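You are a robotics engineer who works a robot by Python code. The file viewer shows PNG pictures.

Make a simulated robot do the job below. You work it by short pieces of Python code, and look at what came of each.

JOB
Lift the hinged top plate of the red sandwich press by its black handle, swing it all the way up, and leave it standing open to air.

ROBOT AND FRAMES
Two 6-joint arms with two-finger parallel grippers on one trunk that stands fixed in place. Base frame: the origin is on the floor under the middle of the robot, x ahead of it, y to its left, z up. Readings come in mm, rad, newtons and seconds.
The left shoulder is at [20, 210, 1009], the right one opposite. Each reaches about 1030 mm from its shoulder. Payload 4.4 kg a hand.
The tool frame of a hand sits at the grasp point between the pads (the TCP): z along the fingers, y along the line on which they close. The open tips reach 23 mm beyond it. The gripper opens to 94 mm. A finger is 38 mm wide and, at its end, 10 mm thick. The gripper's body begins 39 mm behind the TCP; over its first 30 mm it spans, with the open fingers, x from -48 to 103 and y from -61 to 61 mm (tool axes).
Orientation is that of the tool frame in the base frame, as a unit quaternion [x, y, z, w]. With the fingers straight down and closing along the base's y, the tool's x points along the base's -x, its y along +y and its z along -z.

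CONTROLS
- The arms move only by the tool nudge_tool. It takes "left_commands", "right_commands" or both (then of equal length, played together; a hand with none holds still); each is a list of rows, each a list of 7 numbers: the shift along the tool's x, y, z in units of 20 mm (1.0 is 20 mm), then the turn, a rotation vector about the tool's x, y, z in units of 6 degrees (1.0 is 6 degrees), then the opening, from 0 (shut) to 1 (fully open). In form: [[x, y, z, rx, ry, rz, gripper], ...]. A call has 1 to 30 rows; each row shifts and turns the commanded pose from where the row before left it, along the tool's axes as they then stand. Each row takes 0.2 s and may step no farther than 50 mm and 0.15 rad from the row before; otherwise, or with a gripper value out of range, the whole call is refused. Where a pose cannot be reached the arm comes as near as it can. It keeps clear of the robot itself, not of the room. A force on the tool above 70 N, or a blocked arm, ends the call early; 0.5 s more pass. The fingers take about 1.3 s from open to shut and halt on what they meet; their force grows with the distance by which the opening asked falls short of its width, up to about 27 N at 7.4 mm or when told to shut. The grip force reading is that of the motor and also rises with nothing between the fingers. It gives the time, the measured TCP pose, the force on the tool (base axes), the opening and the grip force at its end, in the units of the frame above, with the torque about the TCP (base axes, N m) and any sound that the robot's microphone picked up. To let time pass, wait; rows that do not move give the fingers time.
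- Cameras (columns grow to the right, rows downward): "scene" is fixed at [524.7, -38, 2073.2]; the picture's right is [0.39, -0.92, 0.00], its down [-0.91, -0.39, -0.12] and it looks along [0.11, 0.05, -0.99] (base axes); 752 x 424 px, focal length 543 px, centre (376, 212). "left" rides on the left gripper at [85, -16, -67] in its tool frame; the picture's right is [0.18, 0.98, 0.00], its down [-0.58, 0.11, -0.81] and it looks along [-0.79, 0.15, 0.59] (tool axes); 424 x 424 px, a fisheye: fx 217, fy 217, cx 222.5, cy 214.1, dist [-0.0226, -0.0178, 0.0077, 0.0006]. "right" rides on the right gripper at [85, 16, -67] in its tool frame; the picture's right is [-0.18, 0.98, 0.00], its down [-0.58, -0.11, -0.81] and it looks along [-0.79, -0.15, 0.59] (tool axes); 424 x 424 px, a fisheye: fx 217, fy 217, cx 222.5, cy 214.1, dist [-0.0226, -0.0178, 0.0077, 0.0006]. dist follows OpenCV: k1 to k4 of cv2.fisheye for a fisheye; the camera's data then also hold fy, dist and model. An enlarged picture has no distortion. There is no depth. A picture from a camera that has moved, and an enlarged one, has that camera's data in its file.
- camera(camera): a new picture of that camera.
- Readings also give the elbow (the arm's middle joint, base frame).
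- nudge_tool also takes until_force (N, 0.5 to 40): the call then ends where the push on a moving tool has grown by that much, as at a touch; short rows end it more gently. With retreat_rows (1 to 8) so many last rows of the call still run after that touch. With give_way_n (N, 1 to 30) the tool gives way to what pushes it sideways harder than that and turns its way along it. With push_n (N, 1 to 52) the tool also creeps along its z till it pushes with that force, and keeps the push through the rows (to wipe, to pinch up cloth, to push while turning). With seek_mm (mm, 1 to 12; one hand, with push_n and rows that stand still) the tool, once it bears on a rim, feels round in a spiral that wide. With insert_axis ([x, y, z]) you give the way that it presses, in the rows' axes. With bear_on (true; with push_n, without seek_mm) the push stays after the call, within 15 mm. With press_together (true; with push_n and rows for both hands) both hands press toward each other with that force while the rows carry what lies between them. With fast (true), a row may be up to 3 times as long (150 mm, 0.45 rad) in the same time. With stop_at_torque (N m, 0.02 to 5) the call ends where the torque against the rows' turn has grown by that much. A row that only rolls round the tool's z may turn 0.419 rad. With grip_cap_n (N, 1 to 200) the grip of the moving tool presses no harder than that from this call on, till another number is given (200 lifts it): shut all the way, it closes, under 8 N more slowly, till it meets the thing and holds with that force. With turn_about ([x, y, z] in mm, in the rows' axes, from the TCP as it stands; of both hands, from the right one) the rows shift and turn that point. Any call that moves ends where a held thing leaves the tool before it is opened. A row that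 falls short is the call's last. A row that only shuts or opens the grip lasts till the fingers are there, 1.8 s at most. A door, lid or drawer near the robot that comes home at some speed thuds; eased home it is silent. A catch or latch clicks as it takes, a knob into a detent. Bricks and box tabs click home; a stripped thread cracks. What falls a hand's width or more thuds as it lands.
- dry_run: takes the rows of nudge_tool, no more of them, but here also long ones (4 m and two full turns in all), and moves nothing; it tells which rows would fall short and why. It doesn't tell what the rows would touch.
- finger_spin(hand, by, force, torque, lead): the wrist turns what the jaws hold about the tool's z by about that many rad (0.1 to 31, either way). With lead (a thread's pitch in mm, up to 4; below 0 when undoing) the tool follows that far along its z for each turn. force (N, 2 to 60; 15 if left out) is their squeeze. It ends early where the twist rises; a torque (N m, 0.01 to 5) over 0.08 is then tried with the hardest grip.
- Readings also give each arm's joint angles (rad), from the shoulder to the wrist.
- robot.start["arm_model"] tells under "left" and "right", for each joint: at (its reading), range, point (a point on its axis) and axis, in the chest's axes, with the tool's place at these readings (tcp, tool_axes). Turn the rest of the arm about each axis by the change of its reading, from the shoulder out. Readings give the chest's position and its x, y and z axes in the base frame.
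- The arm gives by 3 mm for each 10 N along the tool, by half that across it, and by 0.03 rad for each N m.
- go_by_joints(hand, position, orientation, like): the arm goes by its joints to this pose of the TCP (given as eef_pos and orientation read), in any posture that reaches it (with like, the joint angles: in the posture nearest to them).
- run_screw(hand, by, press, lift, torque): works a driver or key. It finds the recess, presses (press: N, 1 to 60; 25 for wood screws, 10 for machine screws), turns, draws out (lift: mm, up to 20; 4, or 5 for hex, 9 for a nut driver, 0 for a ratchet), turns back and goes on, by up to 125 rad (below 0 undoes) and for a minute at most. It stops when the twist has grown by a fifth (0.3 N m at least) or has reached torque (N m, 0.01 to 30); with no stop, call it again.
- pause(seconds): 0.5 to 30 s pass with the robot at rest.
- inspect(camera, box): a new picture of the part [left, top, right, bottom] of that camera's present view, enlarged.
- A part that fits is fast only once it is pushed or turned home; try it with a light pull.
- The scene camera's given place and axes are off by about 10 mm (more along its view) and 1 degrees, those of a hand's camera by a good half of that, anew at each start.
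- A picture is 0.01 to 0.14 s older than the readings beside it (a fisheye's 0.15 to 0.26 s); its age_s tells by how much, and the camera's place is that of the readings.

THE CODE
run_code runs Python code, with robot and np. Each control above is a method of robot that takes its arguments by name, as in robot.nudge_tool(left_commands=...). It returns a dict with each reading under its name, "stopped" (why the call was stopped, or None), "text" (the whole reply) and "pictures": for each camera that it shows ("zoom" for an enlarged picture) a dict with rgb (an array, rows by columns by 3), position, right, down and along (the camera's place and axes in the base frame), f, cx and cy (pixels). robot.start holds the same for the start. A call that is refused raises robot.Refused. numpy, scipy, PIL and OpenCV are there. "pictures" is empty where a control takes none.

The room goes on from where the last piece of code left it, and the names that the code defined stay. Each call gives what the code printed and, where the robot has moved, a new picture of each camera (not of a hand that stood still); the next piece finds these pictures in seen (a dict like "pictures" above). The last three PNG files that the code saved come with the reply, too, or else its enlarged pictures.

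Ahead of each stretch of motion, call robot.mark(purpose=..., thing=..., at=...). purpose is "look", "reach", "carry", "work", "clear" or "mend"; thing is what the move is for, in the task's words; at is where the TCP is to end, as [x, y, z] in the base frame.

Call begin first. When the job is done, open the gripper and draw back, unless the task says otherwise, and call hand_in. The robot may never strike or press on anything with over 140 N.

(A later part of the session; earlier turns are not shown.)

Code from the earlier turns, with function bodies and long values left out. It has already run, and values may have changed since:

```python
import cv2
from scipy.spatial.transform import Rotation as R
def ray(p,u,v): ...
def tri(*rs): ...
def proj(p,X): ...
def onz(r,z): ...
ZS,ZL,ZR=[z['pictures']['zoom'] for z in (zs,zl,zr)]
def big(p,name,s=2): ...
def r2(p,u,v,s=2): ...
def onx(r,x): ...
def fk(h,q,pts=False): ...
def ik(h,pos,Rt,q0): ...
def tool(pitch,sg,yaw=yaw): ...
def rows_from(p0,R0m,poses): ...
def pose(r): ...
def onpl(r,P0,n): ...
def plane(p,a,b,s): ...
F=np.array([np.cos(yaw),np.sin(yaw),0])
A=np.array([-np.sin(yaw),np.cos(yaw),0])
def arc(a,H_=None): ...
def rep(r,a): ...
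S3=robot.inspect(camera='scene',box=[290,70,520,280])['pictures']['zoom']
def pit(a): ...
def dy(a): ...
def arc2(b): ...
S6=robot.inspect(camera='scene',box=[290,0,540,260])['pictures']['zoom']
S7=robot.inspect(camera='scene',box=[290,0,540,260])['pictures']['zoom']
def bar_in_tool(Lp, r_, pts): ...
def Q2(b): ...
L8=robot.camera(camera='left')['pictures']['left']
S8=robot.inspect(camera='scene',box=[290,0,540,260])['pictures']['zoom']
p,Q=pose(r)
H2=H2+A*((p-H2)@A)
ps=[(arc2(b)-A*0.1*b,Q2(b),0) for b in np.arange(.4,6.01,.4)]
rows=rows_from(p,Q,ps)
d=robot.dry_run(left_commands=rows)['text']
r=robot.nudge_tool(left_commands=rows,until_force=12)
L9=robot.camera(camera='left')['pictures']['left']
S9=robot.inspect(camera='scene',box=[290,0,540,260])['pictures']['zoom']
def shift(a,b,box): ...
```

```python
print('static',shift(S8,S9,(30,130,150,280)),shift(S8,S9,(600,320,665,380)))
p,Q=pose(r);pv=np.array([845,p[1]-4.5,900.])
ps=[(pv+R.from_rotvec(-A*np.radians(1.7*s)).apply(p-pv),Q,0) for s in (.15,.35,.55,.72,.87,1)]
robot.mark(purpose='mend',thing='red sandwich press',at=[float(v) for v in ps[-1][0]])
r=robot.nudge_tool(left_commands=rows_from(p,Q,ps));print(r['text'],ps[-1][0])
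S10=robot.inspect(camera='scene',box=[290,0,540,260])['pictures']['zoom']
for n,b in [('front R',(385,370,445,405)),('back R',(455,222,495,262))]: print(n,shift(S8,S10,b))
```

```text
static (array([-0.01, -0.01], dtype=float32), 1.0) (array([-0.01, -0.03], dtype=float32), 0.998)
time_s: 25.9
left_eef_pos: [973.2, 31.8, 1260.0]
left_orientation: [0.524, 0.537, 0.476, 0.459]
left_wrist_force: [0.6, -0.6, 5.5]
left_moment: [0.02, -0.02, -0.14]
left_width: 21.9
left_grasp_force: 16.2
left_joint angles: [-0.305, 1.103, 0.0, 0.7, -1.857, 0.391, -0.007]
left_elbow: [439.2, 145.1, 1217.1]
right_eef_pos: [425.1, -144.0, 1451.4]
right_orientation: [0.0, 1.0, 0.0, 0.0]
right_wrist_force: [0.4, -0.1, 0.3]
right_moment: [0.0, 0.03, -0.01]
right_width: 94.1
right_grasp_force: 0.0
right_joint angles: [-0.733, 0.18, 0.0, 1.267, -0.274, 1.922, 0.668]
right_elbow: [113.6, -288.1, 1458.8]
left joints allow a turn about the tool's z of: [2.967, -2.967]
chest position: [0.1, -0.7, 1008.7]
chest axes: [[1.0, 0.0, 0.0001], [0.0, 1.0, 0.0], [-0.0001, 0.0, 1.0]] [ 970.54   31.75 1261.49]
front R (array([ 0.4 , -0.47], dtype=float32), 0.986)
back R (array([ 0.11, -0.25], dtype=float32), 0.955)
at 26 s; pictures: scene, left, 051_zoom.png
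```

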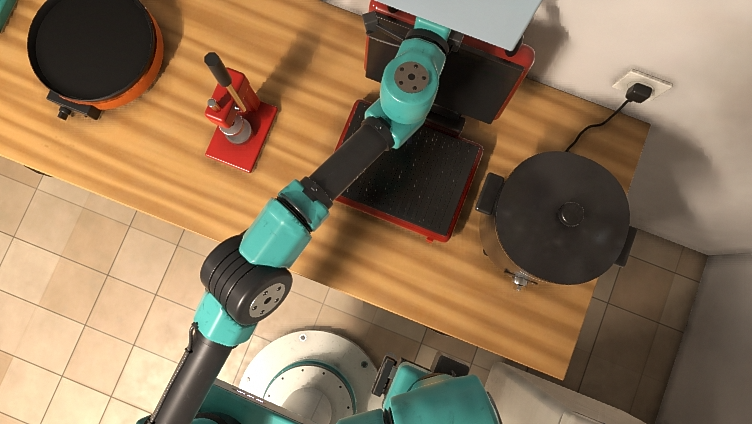

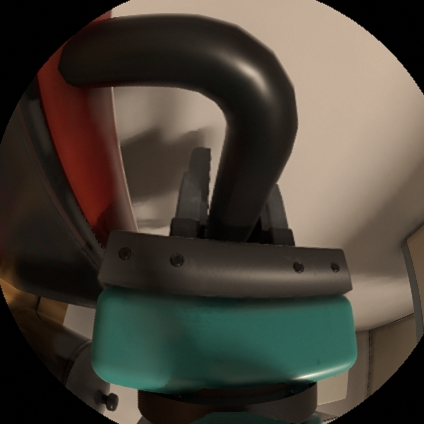

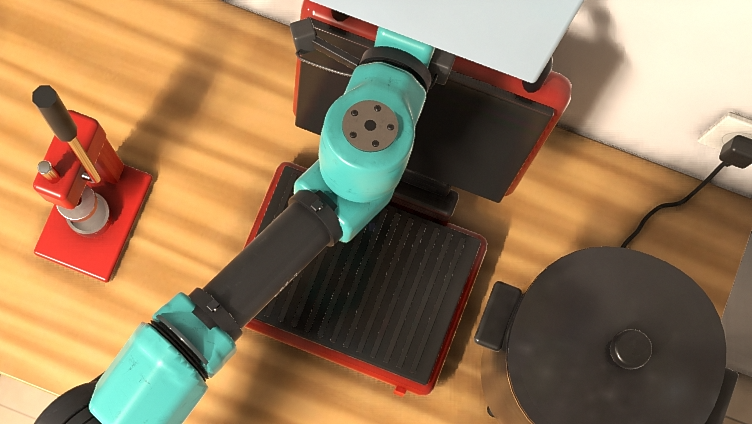

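```python
p,Q=pose(r)
e=p-F*4+np.array([0,0,2.2])
ps=[(p+(e-p)*s,Q,0) for s in (.4,.75,1)]+[(e,Q,0.44)]
robot.mark(purpose='clear',thing='black handle of the red sandwich press',at=[730.,50.,1310.])
r=robot.nudge_tool(left_commands=rows_from(p,Q,ps));print(r['text'])
S11=robot.inspect(camera='scene',box=[290,0,540,260])['pictures']['zoom']
sh=shift(S8,S11,(385,370,445,405));print(sh)
if r['left_width']>36 and np.linalg.norm(r['left_wrist_force'])<2.5 and np.linalg.norm(sh[0])<0.5:
    p,Q=pose(r);end=np.array([730.,50,1310]);c=p-130*Q[:,2]
    ps=[]
    for i in range(1,13):
        t=i/12;s=0.2*t+0.8*(3*t*t-2*t**3)
        P=(1-s)**2*p+2*s*(1-s)*c+s*s*end
        ps.append((P,Q,0.44 if np.linalg.norm(P-p)<100 else 1.0))
    r=robot.nudge_tool(left_commands=rows_from(p,Q,ps));print(r['text'])
    S12=robot.inspect(camera='scene',box=[290,0,540,260])['pictures']['zoom']
    print('base',shift(S8,S12,(385,370,445,405)),'lid vs S10',shift(S10,S12,(535,85,575,125)),'lid vs S11',shift(S11,S12,(535,85,575,125)))
```

```text
time_s: 27.2
left_eef_pos: [969.3, 32.0, 1260.9]
left_orientation: [0.524, 0.537, 0.477, 0.459]
left_wrist_force: [-0.1, -0.4, 0.6]
left_moment: [0.0, 0.02, 0.03]
left_width: 40.9
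left_grasp_force: 0.0
left_joint angles: [-0.302, 1.08, 0.0, 0.747, -1.918, 0.394, 0.058]
left_elbow: [431.0, 150.9, 1226.7]
right_eef_pos: [425.3, -143.9, 1451.3]
right_orientation: [0.0, 1.0, 0.0, 0.0]
right_wrist_force: [0.2, -0.1, -0.1]
right_moment: [0.0, 0.01, 0.01]
right_width: 94.1
right_grasp_force: 0.2
right_joint angles: [-0.733, 0.18, 0.0, 1.267, -0.274, 1.922, 0.668]
right_elbow: [113.6, -288.1, 1458.8]
left joints allow a turn about the tool's z of: [2.967, -2.967]
chest position: [0.2, -0.6, 1008.7]
chest axes: [[1.0, 0.0001, 0.0], [-0.0001, 1.0, 0.0], [0.0, 0.0, 1.0]]
(array([ 0.03, -0.02], dtype=float32), 1.0)
time_s: 30.1
left_eef_pos: [730.3, 51.2, 1311.8]
left_orientation: [0.524, 0.537, 0.474, 0.46]
left_wrist_force: [0.1, 0.2, -1.2]
left_moment: [0.02, -0.02, -0.02]
left_width: 94.0
left_grasp_force: 0.0
left_joint angles: [-0.375, 0.461, 0.0, 1.758, -2.386, 0.67, 0.634]
left_elbow: [246.4, 261.1, 1417.4]
right_eef_pos: [425.3, -143.9, 1451.4]
right_orientation: [0.0, 1.0, 0.0, 0.0]
right_wrist_force: [-0.1, -0.5, 0.8]
right_moment: [0.01, -0.01, 0.0]
right_width: 94.1
right_grasp_force: 0.1
right_joint angles: [-0.733, 0.18, 0.0, 1.267, -0.274, 1.922, 0.668]
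right_elbow: [113.6, -288.1, 1458.8]
left joints allow a turn about the tool's z of: [3.665, -2.269]
chest position: [0.2, -0.6, 1008.7]
chest axes: [[1.0, 0.0, 0.0], [0.0, 1.0, 0.0], [0.0, 0.0, 1.0]]
base (array([ 0.02, -0.01], dtype=float32), 1.0) lid vs S10 (array([-0.88,  2.67], dtype=float32), 0.975) lid vs S11 (array([-0.04, -0.02], dtype=float32), 0.996)
at 30 s; pictures: scene, left, 054_zoom.png, 056_zoom.png
```

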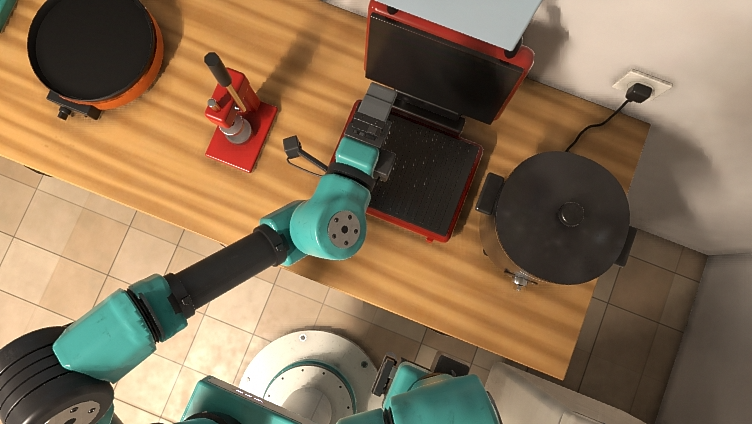

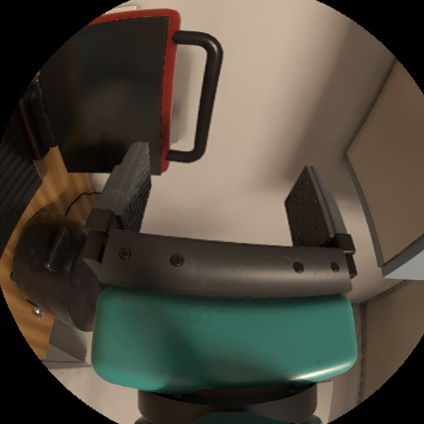

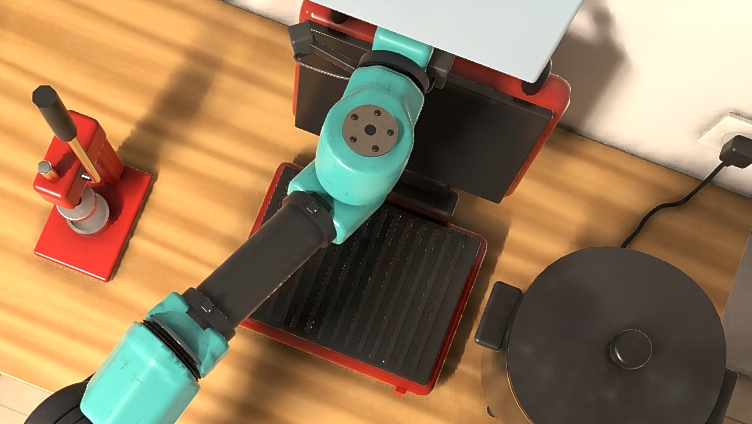

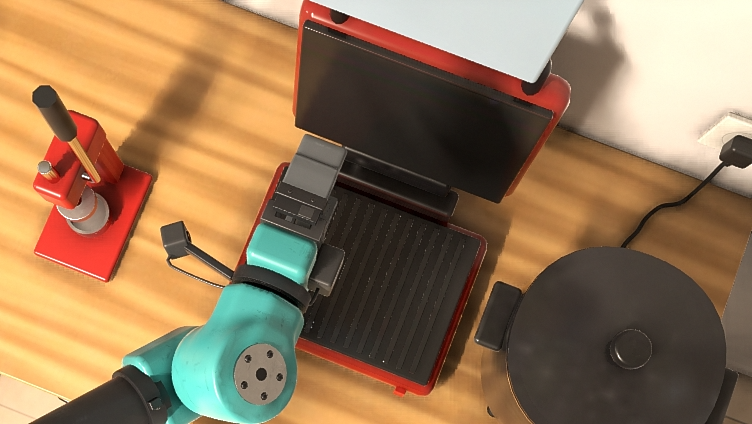

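```python
import time;time.sleep(2)
S13=robot.inspect(camera='scene',box=[290,0,540,260])['pictures']['zoom']
print('lid',shift(S12,S13,(535,85,575,125)))
S14=robot.inspect(camera='scene',box=[290,70,520,280])['pictures']['zoom']
print('base corner vs early',shift(S3,S14,(452,335,480,358)),'urn',shift(ZS,S14,(680,255,745,325)),'badge press',shift(ZS,S14,(5,100,100,215)))
```

```text
lid (array([-0.  ,  0.01], dtype=float32), 1.0)
base corner vs early (array([0.2 , 0.09], dtype=float32), 0.966) urn (array([ 0.  , -0.02], dtype=float32), 0.99) badge press (array([0.01, 0.01], dtype=float32), 1.0)
at 30 s; pictures: 058_zoom.png, 059_zoom.png
```

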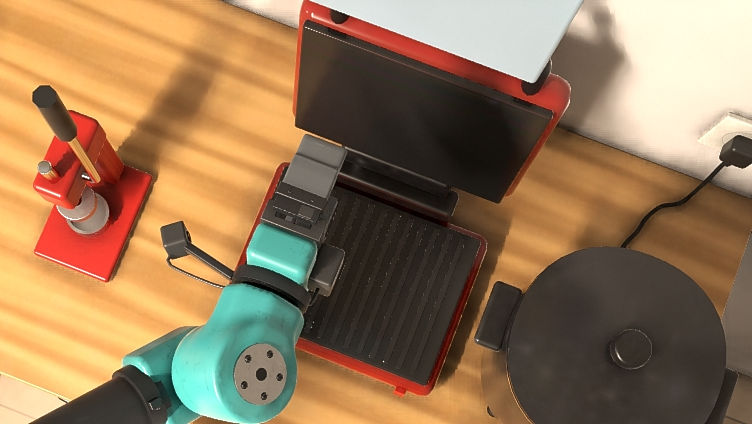

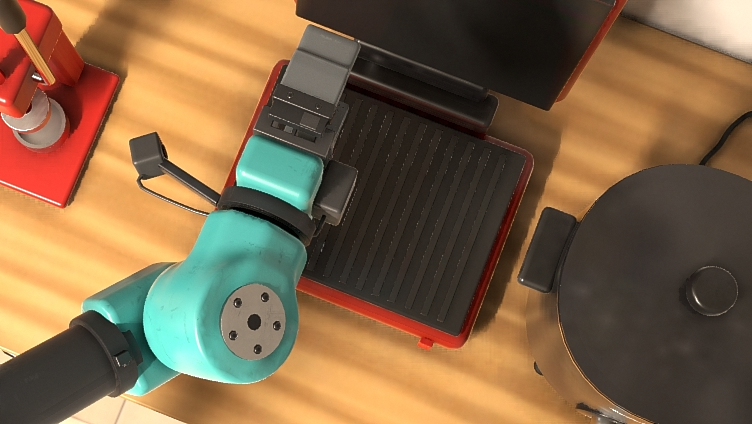

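Request:
hand_in()

```text
Handed in.
```

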